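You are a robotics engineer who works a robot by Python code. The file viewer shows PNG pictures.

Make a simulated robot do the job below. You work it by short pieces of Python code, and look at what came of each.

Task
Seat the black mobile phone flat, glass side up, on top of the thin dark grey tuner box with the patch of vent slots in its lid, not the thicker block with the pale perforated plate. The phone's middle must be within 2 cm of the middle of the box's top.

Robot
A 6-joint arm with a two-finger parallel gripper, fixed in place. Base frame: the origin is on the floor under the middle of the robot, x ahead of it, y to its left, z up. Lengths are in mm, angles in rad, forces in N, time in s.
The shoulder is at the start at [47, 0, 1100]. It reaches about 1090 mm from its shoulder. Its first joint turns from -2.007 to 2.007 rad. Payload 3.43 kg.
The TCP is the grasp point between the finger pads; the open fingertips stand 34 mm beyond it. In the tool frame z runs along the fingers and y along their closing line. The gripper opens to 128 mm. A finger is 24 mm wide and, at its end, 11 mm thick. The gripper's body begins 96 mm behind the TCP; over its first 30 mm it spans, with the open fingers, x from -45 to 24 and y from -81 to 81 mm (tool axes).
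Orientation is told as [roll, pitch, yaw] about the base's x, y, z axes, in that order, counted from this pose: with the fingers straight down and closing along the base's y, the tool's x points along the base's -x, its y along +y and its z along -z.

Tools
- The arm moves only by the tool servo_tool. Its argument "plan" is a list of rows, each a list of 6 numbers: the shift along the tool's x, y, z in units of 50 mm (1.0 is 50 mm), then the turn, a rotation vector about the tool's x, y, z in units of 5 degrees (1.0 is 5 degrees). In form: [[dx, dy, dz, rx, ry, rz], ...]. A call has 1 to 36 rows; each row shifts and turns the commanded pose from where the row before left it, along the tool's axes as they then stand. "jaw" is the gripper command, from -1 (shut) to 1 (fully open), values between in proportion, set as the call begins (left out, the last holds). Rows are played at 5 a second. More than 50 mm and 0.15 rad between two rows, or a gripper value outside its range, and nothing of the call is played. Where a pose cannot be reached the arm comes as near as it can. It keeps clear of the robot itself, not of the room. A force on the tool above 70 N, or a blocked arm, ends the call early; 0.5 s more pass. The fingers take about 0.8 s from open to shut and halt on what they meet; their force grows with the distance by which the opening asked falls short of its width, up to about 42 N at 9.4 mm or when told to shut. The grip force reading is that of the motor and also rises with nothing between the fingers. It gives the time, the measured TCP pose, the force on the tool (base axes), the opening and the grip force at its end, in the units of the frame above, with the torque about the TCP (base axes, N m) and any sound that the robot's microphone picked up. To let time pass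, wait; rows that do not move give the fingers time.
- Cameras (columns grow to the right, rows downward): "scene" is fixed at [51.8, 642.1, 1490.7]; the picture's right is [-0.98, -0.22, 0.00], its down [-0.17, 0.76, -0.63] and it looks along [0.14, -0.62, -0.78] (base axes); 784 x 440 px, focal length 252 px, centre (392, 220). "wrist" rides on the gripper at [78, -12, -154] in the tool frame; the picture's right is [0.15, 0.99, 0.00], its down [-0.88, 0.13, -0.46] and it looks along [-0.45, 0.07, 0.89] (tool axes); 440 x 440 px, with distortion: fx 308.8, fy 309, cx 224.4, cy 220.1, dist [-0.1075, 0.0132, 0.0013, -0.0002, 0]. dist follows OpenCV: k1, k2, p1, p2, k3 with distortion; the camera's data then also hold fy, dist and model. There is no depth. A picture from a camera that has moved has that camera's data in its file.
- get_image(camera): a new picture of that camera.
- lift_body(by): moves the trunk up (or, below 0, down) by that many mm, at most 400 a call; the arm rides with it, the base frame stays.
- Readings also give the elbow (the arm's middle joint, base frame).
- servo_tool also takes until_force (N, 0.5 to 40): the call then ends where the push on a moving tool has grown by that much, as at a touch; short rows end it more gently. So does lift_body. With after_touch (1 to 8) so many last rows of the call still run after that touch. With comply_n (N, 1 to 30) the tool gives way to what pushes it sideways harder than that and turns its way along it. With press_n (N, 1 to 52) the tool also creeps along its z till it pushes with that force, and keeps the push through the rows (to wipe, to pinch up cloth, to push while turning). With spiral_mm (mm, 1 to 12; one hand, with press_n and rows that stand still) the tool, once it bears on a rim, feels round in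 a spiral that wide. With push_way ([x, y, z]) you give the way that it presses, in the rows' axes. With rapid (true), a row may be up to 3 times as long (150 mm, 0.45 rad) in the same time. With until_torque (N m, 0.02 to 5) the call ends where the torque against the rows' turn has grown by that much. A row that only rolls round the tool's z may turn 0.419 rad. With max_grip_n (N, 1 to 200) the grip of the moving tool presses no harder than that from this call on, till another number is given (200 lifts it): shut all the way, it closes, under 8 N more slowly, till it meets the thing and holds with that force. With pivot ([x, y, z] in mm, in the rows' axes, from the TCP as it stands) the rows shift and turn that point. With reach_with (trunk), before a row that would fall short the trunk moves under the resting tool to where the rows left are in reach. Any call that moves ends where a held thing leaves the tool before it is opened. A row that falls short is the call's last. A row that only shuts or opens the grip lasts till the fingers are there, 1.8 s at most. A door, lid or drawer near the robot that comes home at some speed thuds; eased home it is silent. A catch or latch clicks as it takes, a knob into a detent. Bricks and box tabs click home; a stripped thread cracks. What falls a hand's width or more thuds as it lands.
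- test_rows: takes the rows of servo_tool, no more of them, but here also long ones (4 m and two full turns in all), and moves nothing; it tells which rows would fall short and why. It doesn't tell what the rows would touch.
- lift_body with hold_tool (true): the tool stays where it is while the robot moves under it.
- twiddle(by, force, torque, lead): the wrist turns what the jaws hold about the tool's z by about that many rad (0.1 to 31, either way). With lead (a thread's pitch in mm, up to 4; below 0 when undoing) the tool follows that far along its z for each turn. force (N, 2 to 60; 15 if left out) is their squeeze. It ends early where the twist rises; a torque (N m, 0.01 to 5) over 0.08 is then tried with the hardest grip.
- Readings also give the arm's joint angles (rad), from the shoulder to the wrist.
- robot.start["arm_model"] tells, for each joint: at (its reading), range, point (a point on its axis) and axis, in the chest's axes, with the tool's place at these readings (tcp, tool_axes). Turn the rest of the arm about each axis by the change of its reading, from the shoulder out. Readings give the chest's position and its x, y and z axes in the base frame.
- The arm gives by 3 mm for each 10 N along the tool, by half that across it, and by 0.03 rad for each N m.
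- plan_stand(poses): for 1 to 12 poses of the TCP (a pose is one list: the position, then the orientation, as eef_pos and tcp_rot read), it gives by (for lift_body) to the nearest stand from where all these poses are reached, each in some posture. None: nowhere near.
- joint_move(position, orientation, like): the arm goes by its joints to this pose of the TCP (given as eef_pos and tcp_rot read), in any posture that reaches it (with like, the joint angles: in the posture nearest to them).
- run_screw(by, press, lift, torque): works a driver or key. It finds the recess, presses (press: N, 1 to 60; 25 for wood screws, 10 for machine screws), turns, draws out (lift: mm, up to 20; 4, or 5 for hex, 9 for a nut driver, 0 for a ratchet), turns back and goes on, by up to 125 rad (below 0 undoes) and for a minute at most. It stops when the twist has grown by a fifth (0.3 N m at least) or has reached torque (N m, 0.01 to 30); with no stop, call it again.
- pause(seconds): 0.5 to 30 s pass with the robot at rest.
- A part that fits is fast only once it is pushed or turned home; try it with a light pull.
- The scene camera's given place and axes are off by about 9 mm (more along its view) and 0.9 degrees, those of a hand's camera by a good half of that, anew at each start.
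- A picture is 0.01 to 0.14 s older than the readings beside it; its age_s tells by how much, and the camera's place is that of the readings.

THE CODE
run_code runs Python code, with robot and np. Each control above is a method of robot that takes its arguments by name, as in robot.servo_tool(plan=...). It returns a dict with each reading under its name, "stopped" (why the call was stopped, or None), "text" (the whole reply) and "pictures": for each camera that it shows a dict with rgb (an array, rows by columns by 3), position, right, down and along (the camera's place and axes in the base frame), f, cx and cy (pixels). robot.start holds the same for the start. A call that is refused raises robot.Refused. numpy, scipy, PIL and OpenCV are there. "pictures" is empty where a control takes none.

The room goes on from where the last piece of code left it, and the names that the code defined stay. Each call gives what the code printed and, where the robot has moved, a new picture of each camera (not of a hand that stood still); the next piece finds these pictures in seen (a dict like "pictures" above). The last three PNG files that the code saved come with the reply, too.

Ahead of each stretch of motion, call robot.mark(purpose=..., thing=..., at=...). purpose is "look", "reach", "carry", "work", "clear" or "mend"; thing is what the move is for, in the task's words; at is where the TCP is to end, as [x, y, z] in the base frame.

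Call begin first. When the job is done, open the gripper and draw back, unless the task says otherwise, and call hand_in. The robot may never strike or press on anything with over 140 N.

Request:
begin()

```text
The code runs in /workdir/runs/start0.
time_s: 0.0
eef_pos: [453.6, 263.1, 1062.3]
tcp_rot: [0.0, -0.001, 0.0]
contact_force: [0.3, 1.3, -0.2]
torque: [-0.03, 0.01, 0.0]
gripper_width: 128.2
grasp_force: 0.0
joint angles: [-0.553, 0.154, 0.0, 1.993, 0.007, 0.99, 0.548]
elbow: [138.1, 56.0, 1507.4]
trunk travel left (down, up): [-615.0, 175.0]
chest position: [46.8, 9.3, 1100.9]
chest axes: [[1.0, 0.0, 0.0004], [0.0, 1.0, -0.0087], [-0.0004, 0.0087, 1.0]]
at 0 s; pictures: scene, wrist
```

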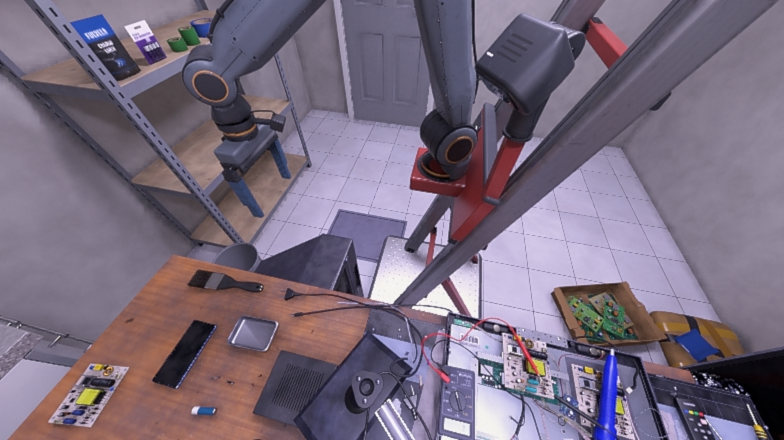

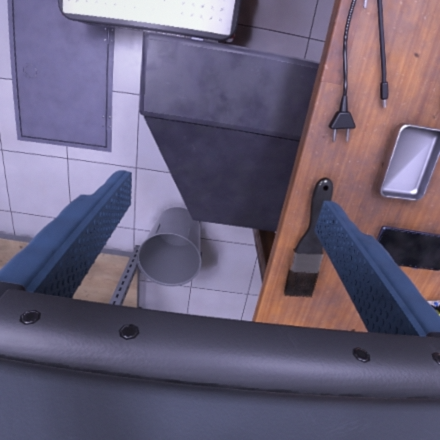

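```python
from PIL import Image
import cv2
s=robot.start
print({k:v for k,v in s.items() if k not in('pictures','text')})
for c,p in s['pictures'].items():
    print(c,{k:v for k,v in p.items() if k!='rgb'})
def save(rgb,name,box=None,sc=3):
    im=Image.fromarray(np.asarray(rgb).astype(np.uint8))
    if box: im=im.crop(box)
    im=im.resize((int(im.width*sc),int(im.height*sc)),Image.BICUBIC); im.save(name)
P0=s['pictures']
save(P0['scene']['rgb'],'a.png',(130,260,470,440),4)
save(P0['scene']['rgb'],'b.png',None,2)
save(P0['wrist']['rgb'],'c.png',None,2.5)
```

```text
{'stopped': None, 'time_s': 0.0, 'eef_pos': [453.6, 263.1, 1062.3], 'tcp_rot': [0.0, -0.001, 0.0], 'contact_force': [0.3, 1.3, -0.2], 'torque': [-0.03, 0.01, 0.0], 'gripper_width': 128.2, 'grasp_force': 0.0, 'joint angles': [-0.553, 0.154, 0.0, 1.993, 0.007, 0.99, 0.548], 'elbow': [138.1, 56.0, 1507.4], 'trunk travel left (down, up)': [-615.0, 175.0], 'chest position': [46.8, 9.3, 1100.9], 'chest axes': [[1.0, 0.0, 0.0004], [0.0, 1.0, -0.0087], [-0.0004, 0.0087, 1.0]], 'arm_model': {'at': [-0.55292, 0.15429, 0.0, 1.99317, 0.00733, 0.98978, 0.54891], 'range': [[-1.95477, 1.95477], [-0.31416, 2.70526], [0.0, 0.0], [0.03491, 2.56563], [-2.86234, 2.86234], [-2.00713, 2.00713], [-3.00197, 3.00197]], 'point': [[0.4, -8.7, -101.4], [0.4, -9.5, -1.4], [17.0, -0.4, 123.2], [90.0, 42.1, 407.8], [205.0, 113.4, 369.5], [408.6, 240.5, 214.8], [408.6, 241.6, 144.8]], 'axis': [[-0.0004, 0.0087, -1.0], [-0.5252, 0.851, 0.0076], [0.0, 0.0, 0.0], [-0.5252, 0.851, 0.0076], [0.7132, 0.4449, -0.5417], [-0.5217, 0.853, 0.0138], [0.0, 0.0162, -0.9999]], 'slides': [False, False, False, False, False, False, False], 'tcp': [408.6, 244.5, -36.2], 'tool_axes': [[-1.0, 0.0001, 0.0], [0.0001, 0.9999, 0.0162], [0.0, 0.0162, -0.9999]]}}
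scene {'position': array([  51.8,  642.1, 1490.7]), 'right': array([-0.9758, -0.2187,  0.    ]), 'down': array([-0.1698,  0.7573, -0.6306]), 'along': array([ 0.1379, -0.6153, -0.7761]), 'f': 252.4, 'cx': 392.0, 'cy': 220.0, 'age_s': 0.073}
wrist {'position': array([ 377.7,  250.4, 1216.3]), 'right': array([-0.147 ,  0.9891, -0.001 ]), 'down': array([0.8793, 0.131 , 0.458 ]), 'along': array([ 0.4531,  0.0665, -0.889 ]), 'f': 308.8, 'cx': 224.4, 'cy': 220.1, 'fy': 309.0, 'dist': array([-0.1075,  0.0132,  0.0013, -0.0002,  0.    ]), 'model': 'radial', 'age_s': 0.037}
at 0 s; pictures: a.png, b.png, c.png
```

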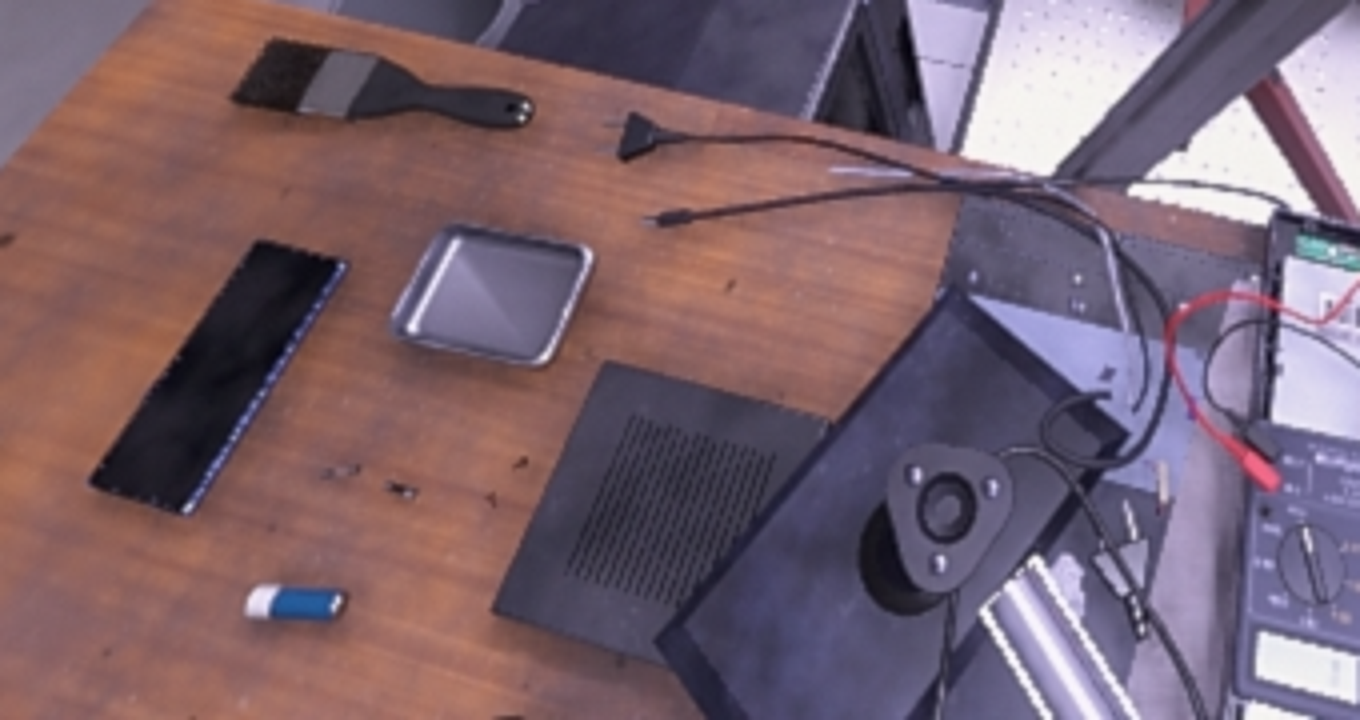

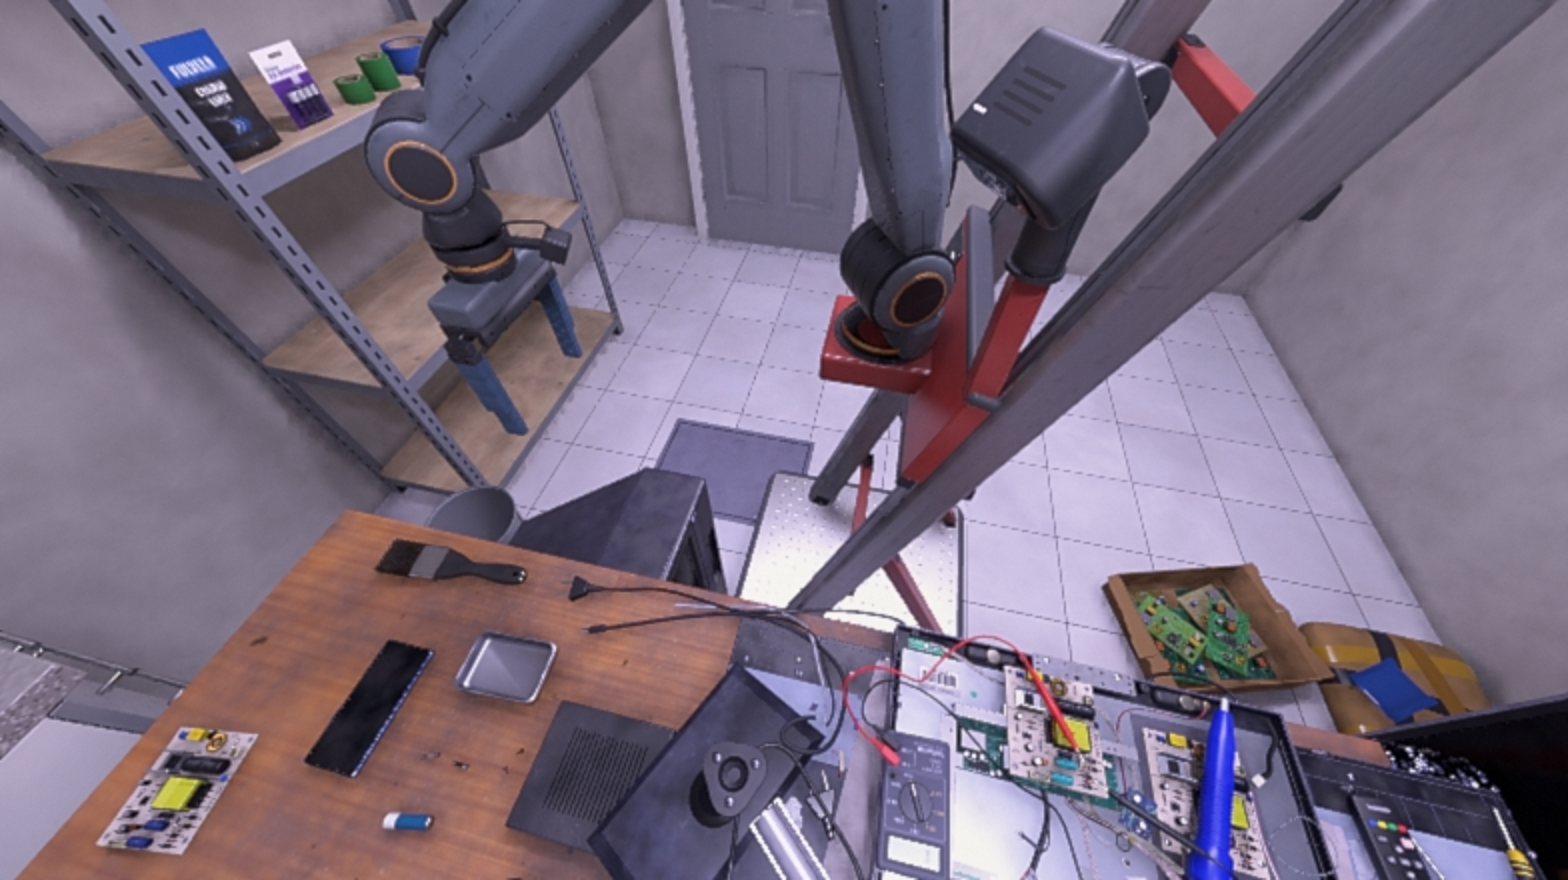

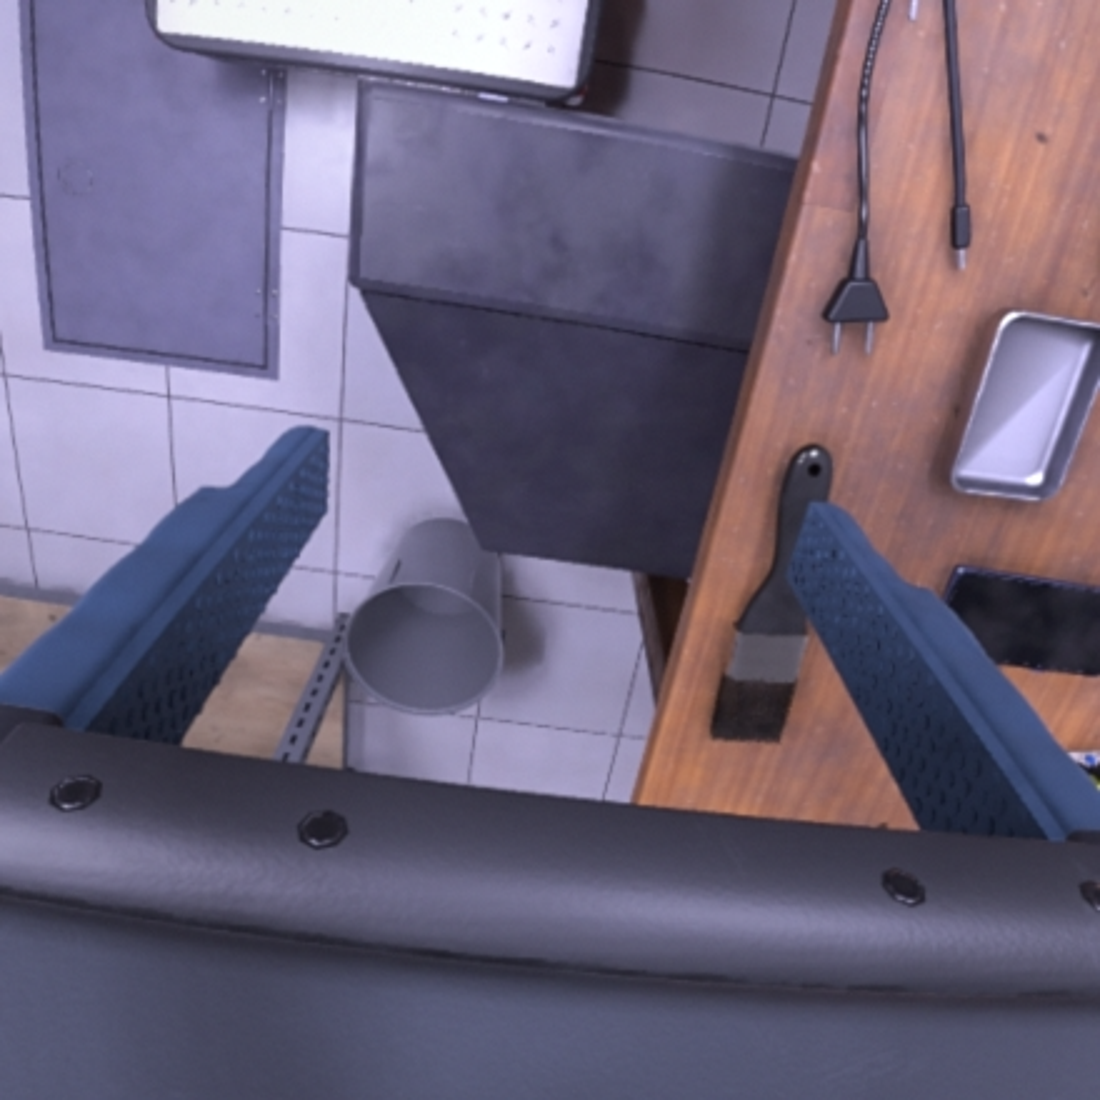

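```python
def ray(p,u,v):
    if 'dist' in p and p['dist'] is not None:
        K=np.array([[p['f'],0,p['cx']],[0,p.get('fy',p['f']),p['cy']],[0,0,1.]])
        x,y=cv2.undistortPoints(np.array([[[u,v]]],float),K,np.array(p['dist'],float))[0,0]
    else:
        x=(u-p['cx'])/p['f'];y=(v-p['cy'])/p['f']
    d=np.array(p['along'])+x*np.array(p['right'])+y*np.array(p['down'])
    return np.array(p['position'],float),d/np.linalg.norm(d)
def onz(p,u,v,z):
    o,d=ray(p,u,v);return o+d*(z-o[2])/d[2]
def tri(*obs):
    A=np.zeros((3,3));b=np.zeros(3);R=[]
    for p,u,v in obs:
        o,d=ray(p,u,v);M=np.eye(3)-np.outer(d,d);A+=M;b+=M@o;R.append((M,o))
    X=np.linalg.solve(A,b);return X.round(1),[round(float(np.linalg.norm(M@(X-o))),1) for M,o in R]
def proj(p,X):
    X=np.atleast_2d(X).astype(float)-np.array(p['position'])
    c=np.stack([X@p['right'],X@p['down'],X@p['along']],1)
    K=np.array([[p['f'],0,p['cx']],[0,p.get('fy',p['f']),p['cy']],[0,0,1.]])
    d=np.array(p.get('dist',np.zeros(5)),float)
    return cv2.projectPoints(c,np.zeros(3),np.zeros(3),K,d)[0][:,0]
S=P0['scene'];W=P0['wrist']
a=lambda x,y:(S,130+x/4,260+y/4)
w=lambda x,y:(W,x/2.5,y/2.5)
print('hole',tri(a(515,106),w(814,468)))
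print('usb tip',tri(a(645,221),w(961,268)))
print('plug',tri(a(640,135),w(856,300)))
print('phone c',tri(a(348,262),w(955,566)))
print('brush c',tri(a(272,40),w(712,738)),tri(a(233,99),w(779,741)))
save(S['rgb'],'a.png',(240,310,460,440),6)
```

```text
hole (array([511.9, 420.1, 789.4]), [6.6, 6.6])
usb tip (array([385.9, 474.5, 775.9]), [7.8, 7.8])
plug (array([414.7, 418.7, 781. ]), [6.4, 6.4])
phone c (array([569.4, 541.9, 775.8]), [5.3, 5.3])
brush c (array([723.4, 410.3, 789.2]), [4.7, 4.7]) (array([718.7, 459. , 789.3]), [5.4, 5.4])
at 0 s; pictures: a.png
```

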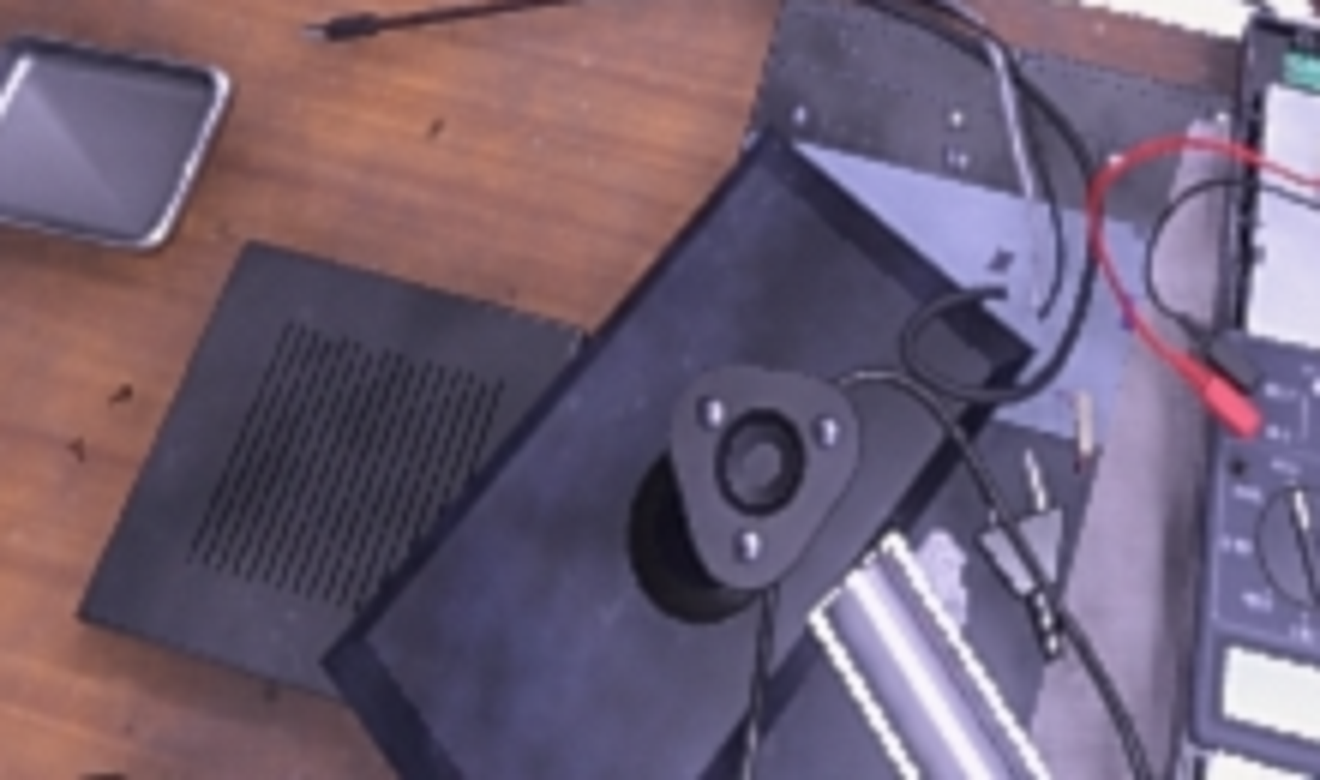

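```python
for z in (770,785):
  print('z',z)
  print('phone',[onz(*a(*q),z).round() for q in [(257,240),(345,260),(185,513),(90,485)]])
  print('tray',[onz(*a(*q),z).round() for q in [(445,225),(595,248),(548,365),(390,330)]])
  print('eraser',[onz(*a(*q),z).round() for q in [(247,602),(347,602)]])
b=lambda x,y:(S,240+x/6,310+y/6)
for z in (790,810,830):
  print('box',z,[onz(*b(*q),z).round() for q in [(247,240),(585,330),(80,612),(325,685)]])
  print('vent',z,[onz(*b(*q),z).round() for q in [(290,320),(505,380),(188,560)]])
for z in (800,850,900,1000):
  print('panel',z,[onz(*b(*q),z).round() for q in [(765,130),(1035,350),(322,660),(760,460)]])
```

```text
z 770
phone [array([638., 541., 770.]), array([570., 539., 770.]), array([569., 688., 770.]), array([636., 689., 770.])]
tray [array([517., 503., 770.]), array([406., 495., 770.]), array([400., 568., 770.]), array([512., 572., 770.])]
eraser [array([503., 717., 770.]), array([447., 704., 770.])]
z 785
phone [array([626., 543., 785.]), array([559., 542., 785.]), array([558., 687., 785.]), array([624., 688., 785.])]
tray [array([507., 506., 785.]), array([399., 498., 785.]), array([392., 570., 785.]), array([503., 573., 785.])]
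eraser [array([494., 715., 785.]), array([439., 703., 785.])]
box 790 [array([357., 560., 790.]), array([206., 560., 790.]), array([356., 687., 790.]), array([258., 687., 790.])]
vent 790 [array([325., 583., 790.]), array([231., 584., 790.]), array([325., 664., 790.])]
box 810 [array([348., 562., 810.]), array([202., 563., 810.]), array([347., 686., 810.]), array([252., 686., 810.])]
vent 810 [array([317., 585., 810.]), array([226., 585., 810.]), array([317., 664., 810.])]
box 830 [array([339., 565., 830.]), array([198., 565., 830.]), array([338., 685., 830.]), array([246., 684., 830.])]
vent 830 [array([309., 587., 830.]), array([221., 587., 830.]), array([309., 663., 830.])]
panel 800 [array([155., 473., 800.]), array([ 27., 529., 800.]), array([259., 680., 800.]), array([123., 588., 800.])]
panel 850 [array([147., 485., 850.]), array([ 29., 537., 850.]), array([244., 677., 850.]), array([118., 592., 850.])]
panel 900 [array([140., 497., 900.]), array([ 31., 545., 900.]), array([229., 675., 900.]), array([113., 596., 900.])]
panel 1000 [array([ 125.,  522., 1000.]), array([  34.,  562., 1000.]), array([ 199.,  669., 1000.]), array([ 103.,  604., 1000.])]
at 0 s; pictures: none, as the robot has not moved
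```

```python
from scipy.spatial.transform import Rotation as Rot, Slerp
R0=np.diag([-1.,1,-1])
def RM(rpy): return Rot.from_euler('xyz',rpy).as_matrix()@R0
Rs=RM(s['tcp_rot']);ps=np.array(s['eef_pos'])
camT={k:Rs.T@np.array(W[k]) for k in('right','down','along')};camT['position']=Rs.T@(W['position']-ps)
def fakecam(p,rpy):
    R=RM(rpy);c={k:W[k] for k in('f','fy','cx','cy','dist')}
    for k in('right','down','along'):c[k]=R@camT[k]
    c['position']=np.array(p)+R@camT['position'];return c
def preview(p,rpy,op=100):
    c=fakecam(p,rpy);uu,vv=np.meshgrid(np.arange(440.),np.arange(440.))
    K=np.array([[c['f'],0,c['cx']],[0,c['fy'],c['cy']],[0,0,1.]])
    n=cv2.undistortPoints(np.stack([uu,vv],-1).reshape(-1,1,2),K,c['dist'])[:,0]
    d=c['along']+n[:,:1]*c['right']+n[:,1:]*c['down']
    X=c['position']+d*((795-c['position'][2])/d[:,2:])
    m=proj(S,X).reshape(440,440,2).astype(np.float32)
    im=cv2.remap(np.asarray(S['rgb']).astype(np.uint8),m[...,0],m[...,1],cv2.INTER_LINEAR)
    R=RM(rpy)
    for sg in(-1,1):
        pts=np.array([[x,sg*(op/2+t*(11 if z>0 else 22)),z] for x in(-12,12) for t in(0,1) for z in(34,-70)])
        h=cv2.convexHull(proj(c,pts@R.T+p).astype(np.int32));cv2.fillPoly(im,[h],(50,90,160))
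    cv2.fillPoly(im,[np.array([[0,288],[440,338],[440,440],[0,440]])],(80,80,80))
    return im
ims=[preview(np.array(p),[0,0,np.radians(y)]) for p,y in [((490,480,1040),90),((490,560,1050),90),((480,540,1060),75),((500,600,1060),90),((470,580,1060),80),((597,615,900),90)]]
Image.fromarray(np.vstack([np.hstack(ims[:3]),np.hstack(ims[3:])])).save('a.png')
```

```text
at 0 s; pictures: a.png
```

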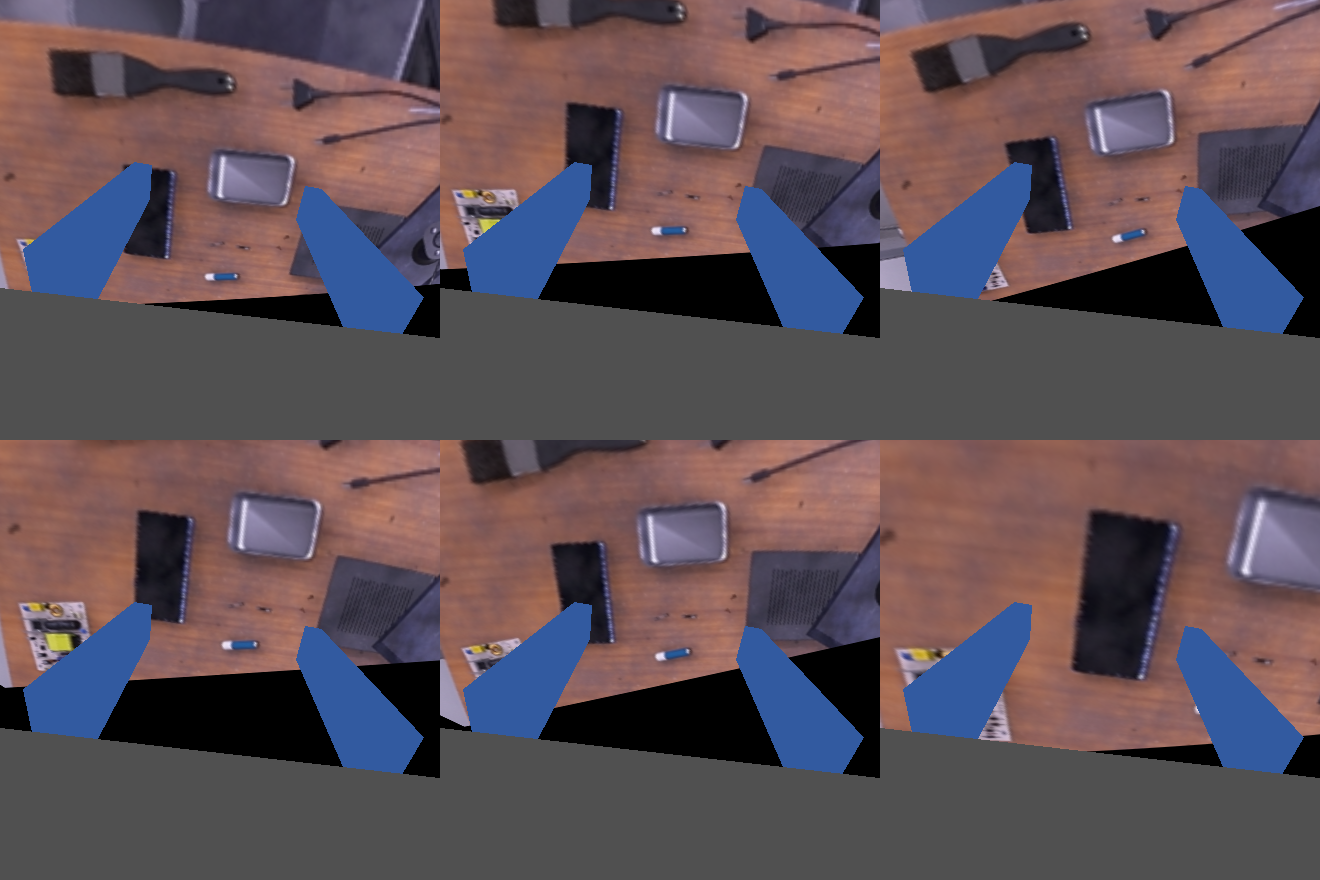

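```python
cur={'p':np.array(s['eef_pos'],float),'R':RM(s['tcp_rot'])}
def rows_from(poses,p0,Rc):
    rows=[]
    for p,R in poses:
        rows.append(list(Rc.T@(p-p0)/50)+list(np.degrees(Rot.from_matrix(Rc.T@R).as_rotvec())/5));p0,Rc=p,R
    return [[float(x) for x in r] for r in rows]
def line(p1,R1,n,p0=None,Rc=None,ease=True):
    p0=cur['p'] if p0 is None else p0;Rc=cur['R'] if Rc is None else Rc
    sl=Slerp([0,1],Rot.from_matrix([Rc,R1]));out=[]
    for i in range(1,n+1):
        t=i/n
        if ease:t=t*t*(3-2*t)
        out.append((p0+(np.array(p1,float)-p0)*t,sl(t).as_matrix()))
    return out
def show(r):
    print({k:r[k] for k in r if k not in('pictures','text','chest axes','chest position')})
def go(poses,**kw):
    r=robot.servo_tool(plan=rows_from(poses,cur['p'],cur['R']),**kw)
    if r['stopped']: cur['p']=np.array(r['eef_pos'],float);cur['R']=RM(r['tcp_rot'])
    else: cur['p'],cur['R']=poses[-1]
    show(r);return r
L1=line([485,560,1050],RM([0,0,np.radians(75)]),15)
allp=L1+line([597,615,810],RM([0,0,np.pi/2]),3,*L1[-1])
allp+=line([275,624,880],RM([0,0,np.radians(65)]),3,*allp[-1])
t=robot.test_rows(plan=rows_from(allp,cur['p'],cur['R']));print(t['text'])
```

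```text
every row is in reach
at 0 s; pictures: scene, wrist
```

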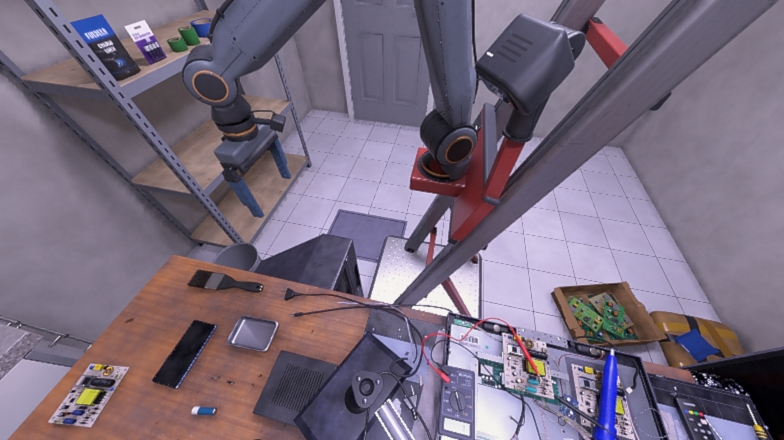

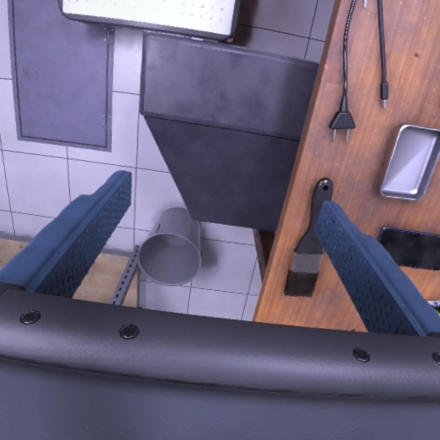

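```python
jw=lambda mm: mm/64.-1
robot.mark(purpose='reach',thing='black mobile phone',at=[485,560,1050])
r=go(L1,jaw=jw(100))
W1=robot.get_image(camera='wrist')['pictures']['wrist'];S1=robot.get_image(camera='scene')['pictures']['scene'];r1=r
save(W1['rgb'],'a.png',None,3)
```

```text
{'stopped': None, 'time_s': 4.0, 'eef_pos': [487.0, 557.6, 1048.9], 'tcp_rot': [-0.001, -0.001, 1.309], 'contact_force': [-1.1, -0.2, -0.1], 'torque': [-0.04, 0.01, 0.02], 'gripper_width': 99.8, 'grasp_force': 0.0, 'joint angles': [-0.894, 0.665, 0.0, 1.248, 0.005, 1.22, -0.419], 'elbow': [230.3, 228.1, 1404.1], "joints allow a turn about the tool's z of": [3.316, -2.618], 'trunk travel left (down, up)': [-615.0, 175.0]}
at 4 s; pictures: scene, wrist, a.png
```

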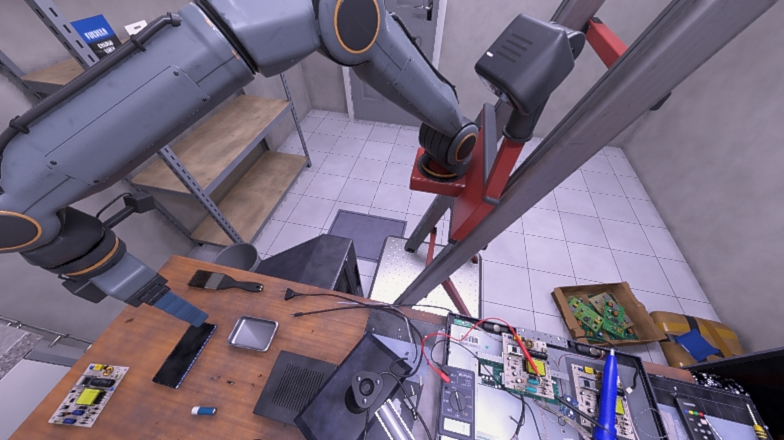

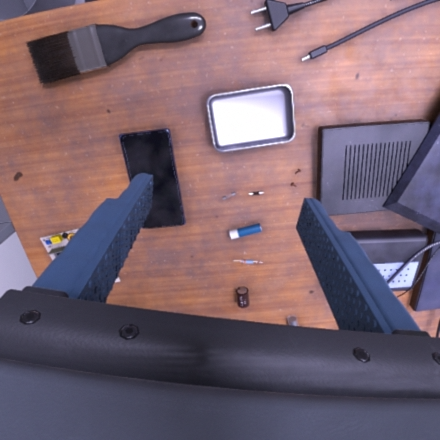

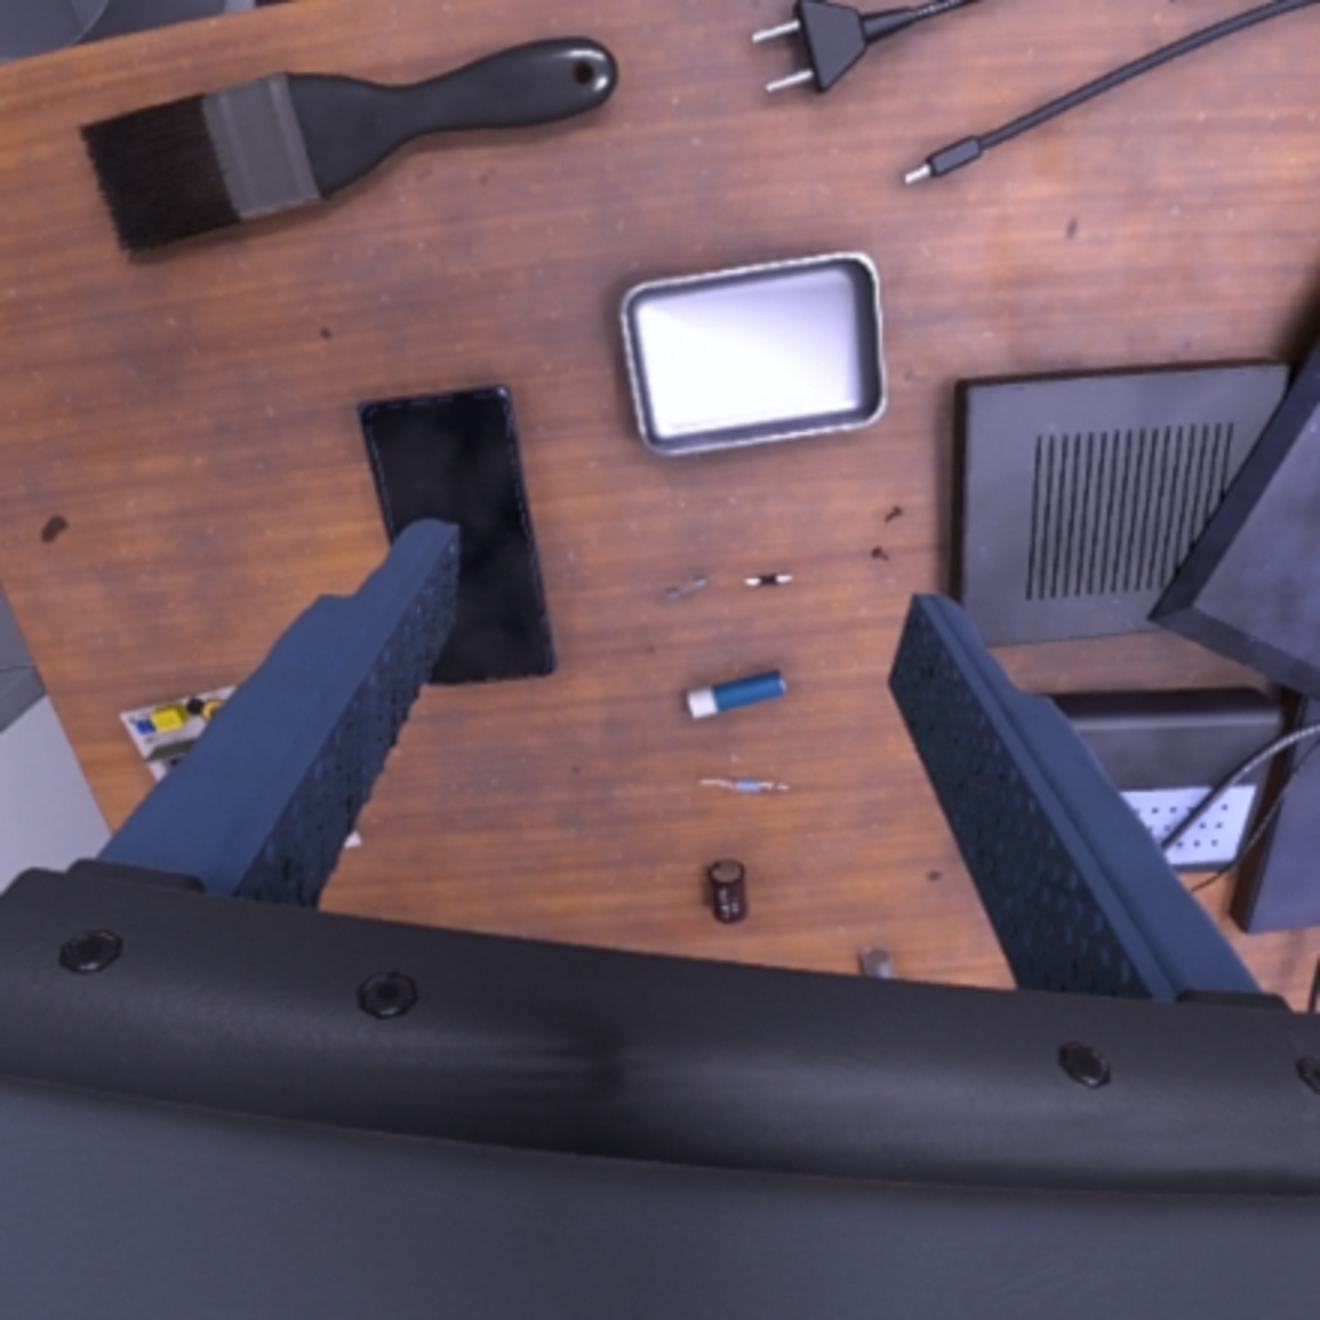

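```python
save(W1['rgb'],'a.png',(280,100,440,260),8)
save(S1['rgb'],'b.png',(200,330,360,440),8)
save(W['rgb'],'c.png',(280,30,440,310),4.5)
```

```text
at 4 s; pictures: a.png, b.png, c.png
```

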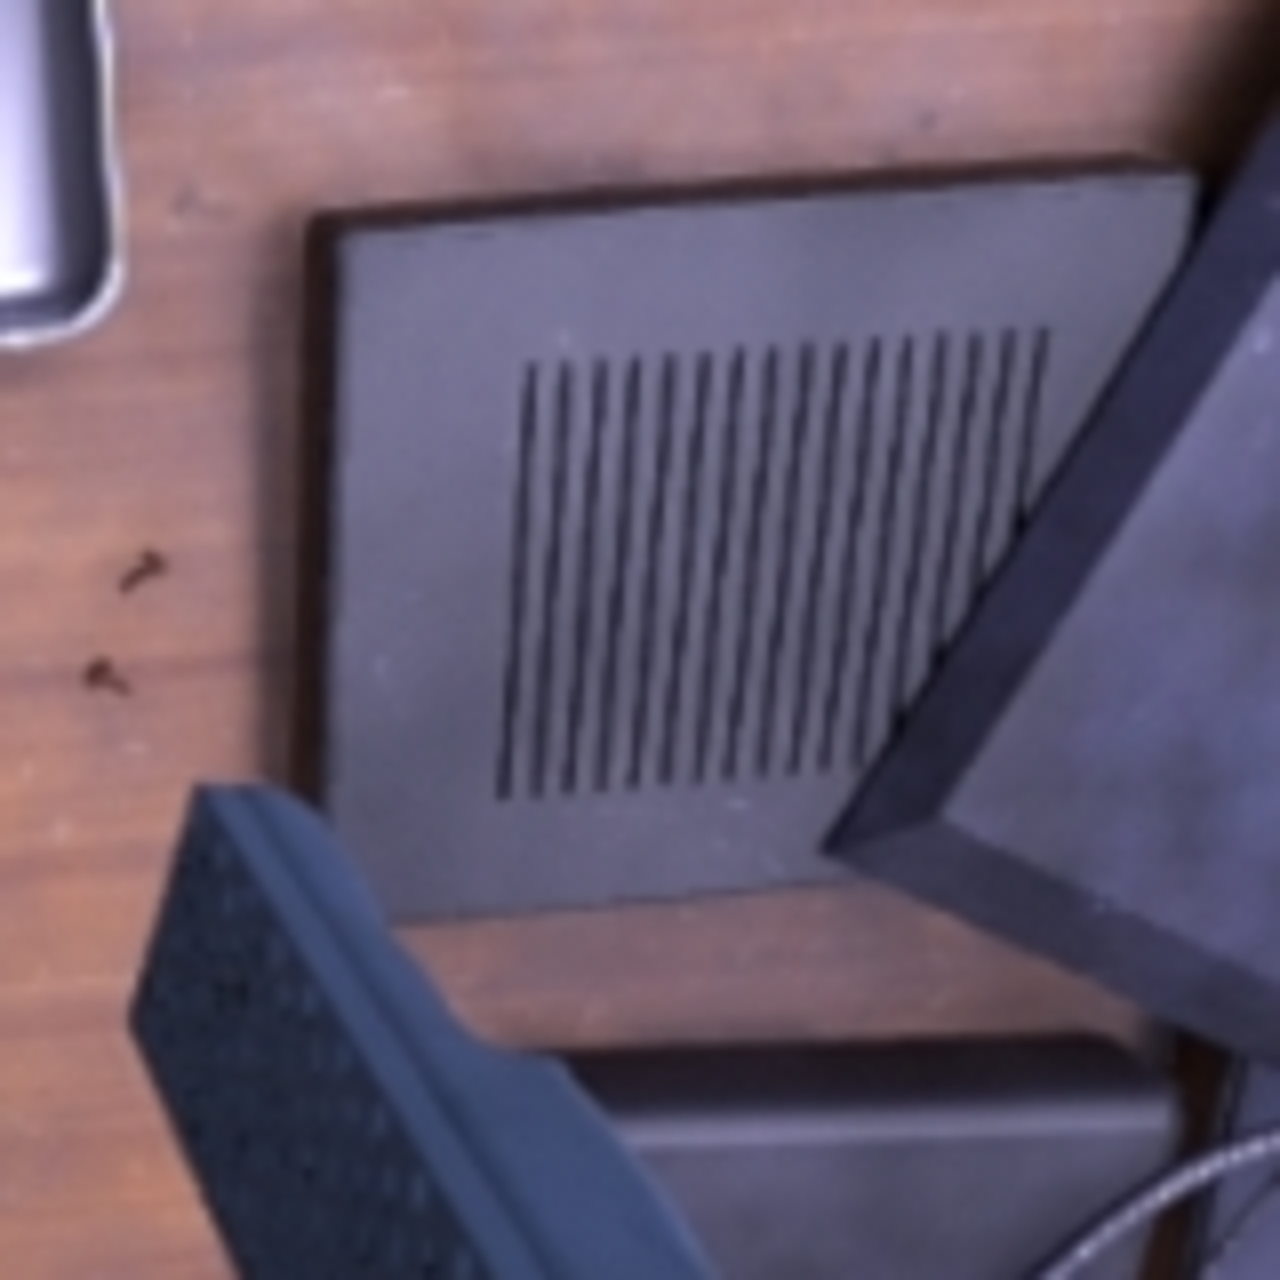

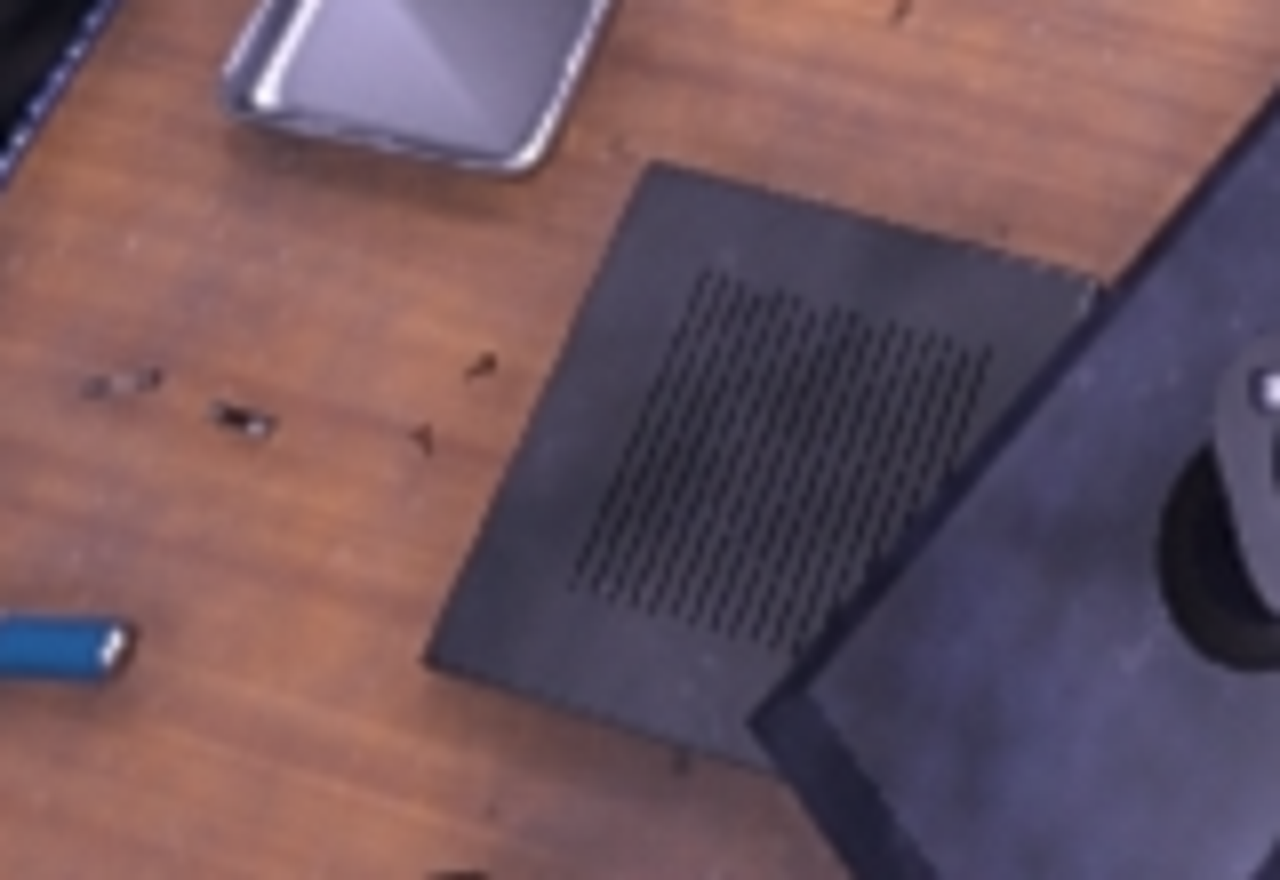

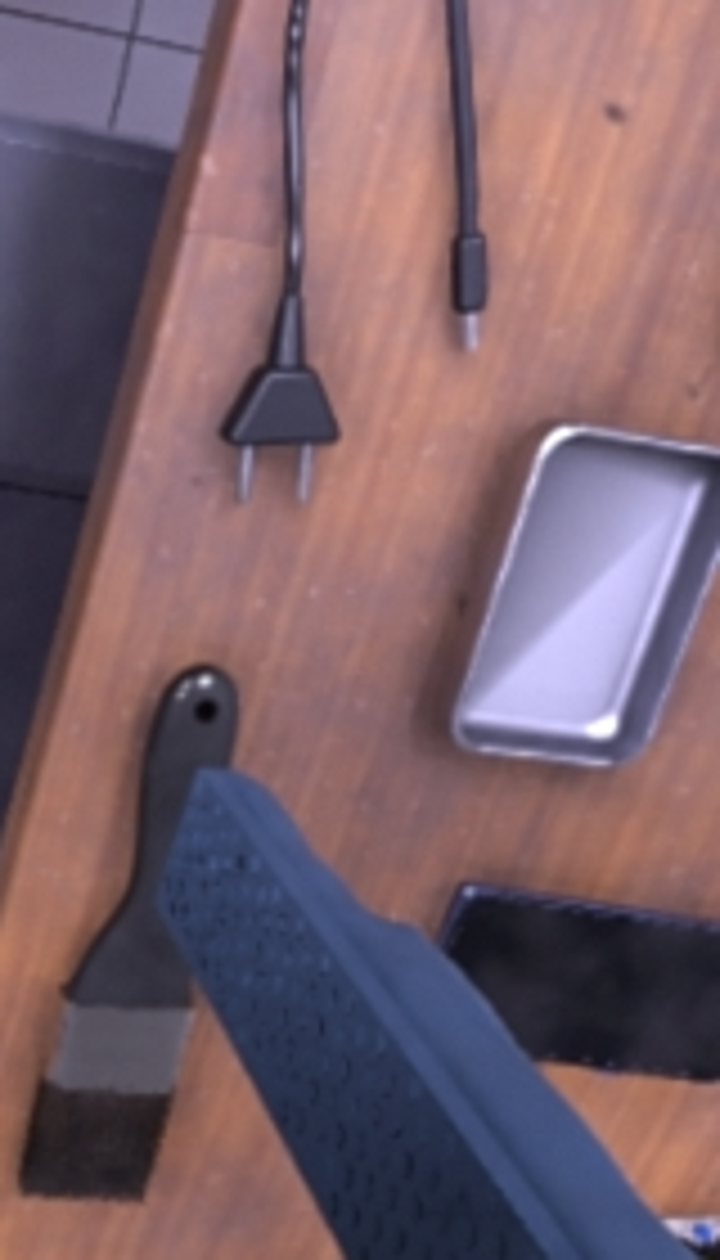

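```python
from scipy.optimize import least_squares
cams={'S':S,'W0':W,'W1':W1}
A_=lambda x,y:('S',130+x/4,260+y/4)
B_=lambda x,y:('S',200+x/8,330+y/8)
C_=lambda x,y:('W0',280+x/4.5,30+y/4.5)
D_=lambda x,y:('W1',x/3,y/3)
E_=lambda x,y:('W1',280+x/8,100+y/8)
obs={
't_spot':[A_(730,286),C_(615,112),D_(1072,228)],
't_spot2':[A_(6,240),D_(54,528)],
'usb':[A_(645,221),C_(470,349),D_(906,179)],
'pin1':[C_(242,503),D_(753,38)],'pin2':[C_(303,503),D_(766,88)],
'hole':[A_(511,106),C_(205,709),D_(583,72)],
'plugA':[A_(633,111),C_(224,438),D_(798,3)],'plugB':[A_(620,160),C_(339,438),D_(821,92)],
't_screw1':[B_(483,366),E_(143,570)],'t_screw2':[B_(423,438),E_(103,677)],
'diode':[B_(238,418),D_(768,580)],
'b_c1':[B_(650,161),E_(342,236)],'b_c2':[B_(1102,282),E_(1200,175)],
'b_v1':[B_(708,268),E_(533,363)],'b_v2':[B_(989,346),E_(1043,328)],'b_v3':[B_(574,588),E_(503,800)],
'stand':[B_(749,720),E_(820,852)],'stand_in':[B_(806,690),E_(942,815)],
'ph1':[A_(345,260),C_(463,884),D_(507,385)],'ph2':[A_(257,240),D_(359,404)],'ph3':[A_(183,514),D_(555,673)],
}
def adj(c,dp,dr):
    M=np.stack([c['right'],c['down'],c['along']],1);M2=M@Rot.from_rotvec(dr).as_matrix()
    c2=dict(c);c2['position']=np.array(c['position'])+M@dp;c2['right'],c2['down'],c2['along']=M2.T;return c2
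def BA(obs,extra=None,pr=True):
    names=list(obs);X0=np.array([tri(*[(cams[c],u,v) for c,u,v in obs[n]])[0] for n in names])
    def cs(x):return {k:adj(c,*((x[:3],x[3:6]) if k=='S' else (x[6:9],x[9:12]))) for k,c in cams.items()}
    def f(x):
        C=cs(x);X=x[14:].reshape(-1,3);r=list(x[:3]/6)+list(x[3:6]/.01)+list(x[6:9]/3)+list(x[9:12]/.006)
        for n,P in zip(names,X):
            for c,u,v in obs[n]: r+=list((proj(C[c],P)[0]-[u,v])/.6)
            if n[:2]=='t_':r.append((P[2]-x[12])/1.)
            if n[:2]=='b_':r.append((P[2]-x[13])/.5)
        if extra:r+=extra(C,x)
        return np.array(r)
    o=least_squares(f,np.r_[np.zeros(12),775,800,X0.ravel()],x_scale='jac',loss='soft_l1')
    x=o.x;sd=np.sqrt(np.diag(np.linalg.inv(o.jac.T@o.jac)))
    print('cost',o.cost,'cam',x[:12].round(4),'table,box z',x[12:14].round(1),sd[12:14].round(1))
    X=dict(zip(names,x[14:].reshape(-1,3)));C=cs(x)
    if pr:
        for n in names:print(n,X[n].round(1),[round(float(np.linalg.norm(proj(C[c],X[n])[0]-[u,v])),1) for c,u,v in obs[n]])
    return C,X,x
np.set_printoptions(suppress=True,linewidth=150)
C,X,x=BA(obs)
def oz(o,z):return onz(C[o[0]],o[1],o[2],z).round(1)
print('c3',oz(B_(423,660),x[13]))
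z=X['stand'][2]
print('edge',oz(B_(1275,92),z),oz(E_(1275,120),z),oz(('S',240+765/6,310+130/6),z))
print('phone',[oz(A_(*q),X['ph1'][2]) for q in [(257,240),(345,260),(183,514),(90,485)]])
```

```text
cost 10.852605954603582 cam [-3.7332  1.5533  1.5838  0.      0.0005  0.0016 -4.0343 -5.6394 -2.5863  0.0057  0.0021 -0.0057] table,box z [771.4 791.3] [9.7 9.3]
t_spot [307.7 498.  771.2] [0.3, 0.1, 0.2]
t_spot2 [811.3 580.1 771.5] [0.8, 0.5]
usb [382.8 472.6 777.3] [0.7, 0.6, 0.2]
pin1 [442.8 413.8 780.5] [0.1, 0.1]
pin2 [439.2 432.9 781.8] [0.0, 0.0]
hole [510.9 419.7 786.5] [0.2, 0.3, 0.1]
plugA [424.1 402.5 780.3] [0.5, 0.2, 0.3]
plugB [417.2 436.9 783.2] [0.7, 0.3, 0.4]
t_screw1 [389.3 622.1 771.5] [0.1, 0.1]
t_screw2 [396.9 642.4 771.4] [0.0, 0.0]
diode [452.7 649.8 773.7] [0.1, 0.1]
b_c1 [359.3 560.7 791.2] [0.3, 0.1]
b_c2 [209.6 561.5 791.2] [0.4, 0.2]
b_v1 [326.3 584.7 791.3] [0.3, 0.2]
b_v2 [235.4 585.6 791.3] [0.3, 0.2]
b_v3 [326.9 665.5 791.3] [0.3, 0.3]
stand [265.6 681.5 792.8] [0.3, 0.3]
stand_in [249.4 671.1 804.4] [0.2, 0.2]
ph1 [564.1 540.5 777.3] [1.1, 0.3, 0.1]
ph2 [635.  541.3 775.3] [0.8, 0.4]
ph3 [566.2 688.3 778. ] [0.3, 0.3]
c3 [358.9 688.7 791.3]
edge [173.1 499.6 792.8] [198.4 552.5 792.8] [159.4 472.2 792.8]
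phone [array([634.8, 542.5, 777.3]), array([567.2, 541. , 777.3]), array([567.3, 688.6, 777.3]), array([632.4, 688.2, 777.3])]
at 4 s; pictures: none, as the robot has not moved
```

```python
def sync(r): cur['p']=np.array(r['eef_pos'],float);cur['R']=RM(r['tcp_rot'])
sync(r1)
robot.mark(purpose='reach',thing='black mobile phone',at=[600,615,855])
r2=go(line([600,615,855],RM([0,0,np.pi/2]),11))
W2=robot.get_image(camera='wrist')['pictures']['wrist'];S2=robot.get_image(camera='scene')['pictures']['scene']
save(W2['rgb'],'a.png',None,3);save(S2['rgb'],'b.png',(100,290,260,420),8)
```

```text
{'stopped': None, 'time_s': 6.8, 'eef_pos': [600.5, 615.2, 854.2], 'tcp_rot': [0.0, 0.002, 1.569], 'contact_force': [-0.1, -0.3, -0.1], 'torque': [-0.02, -0.04, 0.01], 'gripper_width': 99.8, 'grasp_force': 0.0, 'joint angles': [-0.833, 1.227, 0.0, 0.663, 0.002, 1.246, -0.738], 'elbow': [321.6, 306.1, 1201.5], "joints allow a turn about the tool's z of": [3.665, -2.269], 'trunk travel left (down, up)': [-615.0, 175.0]}
at 7 s; pictures: scene, wrist, a.png, b.png
```

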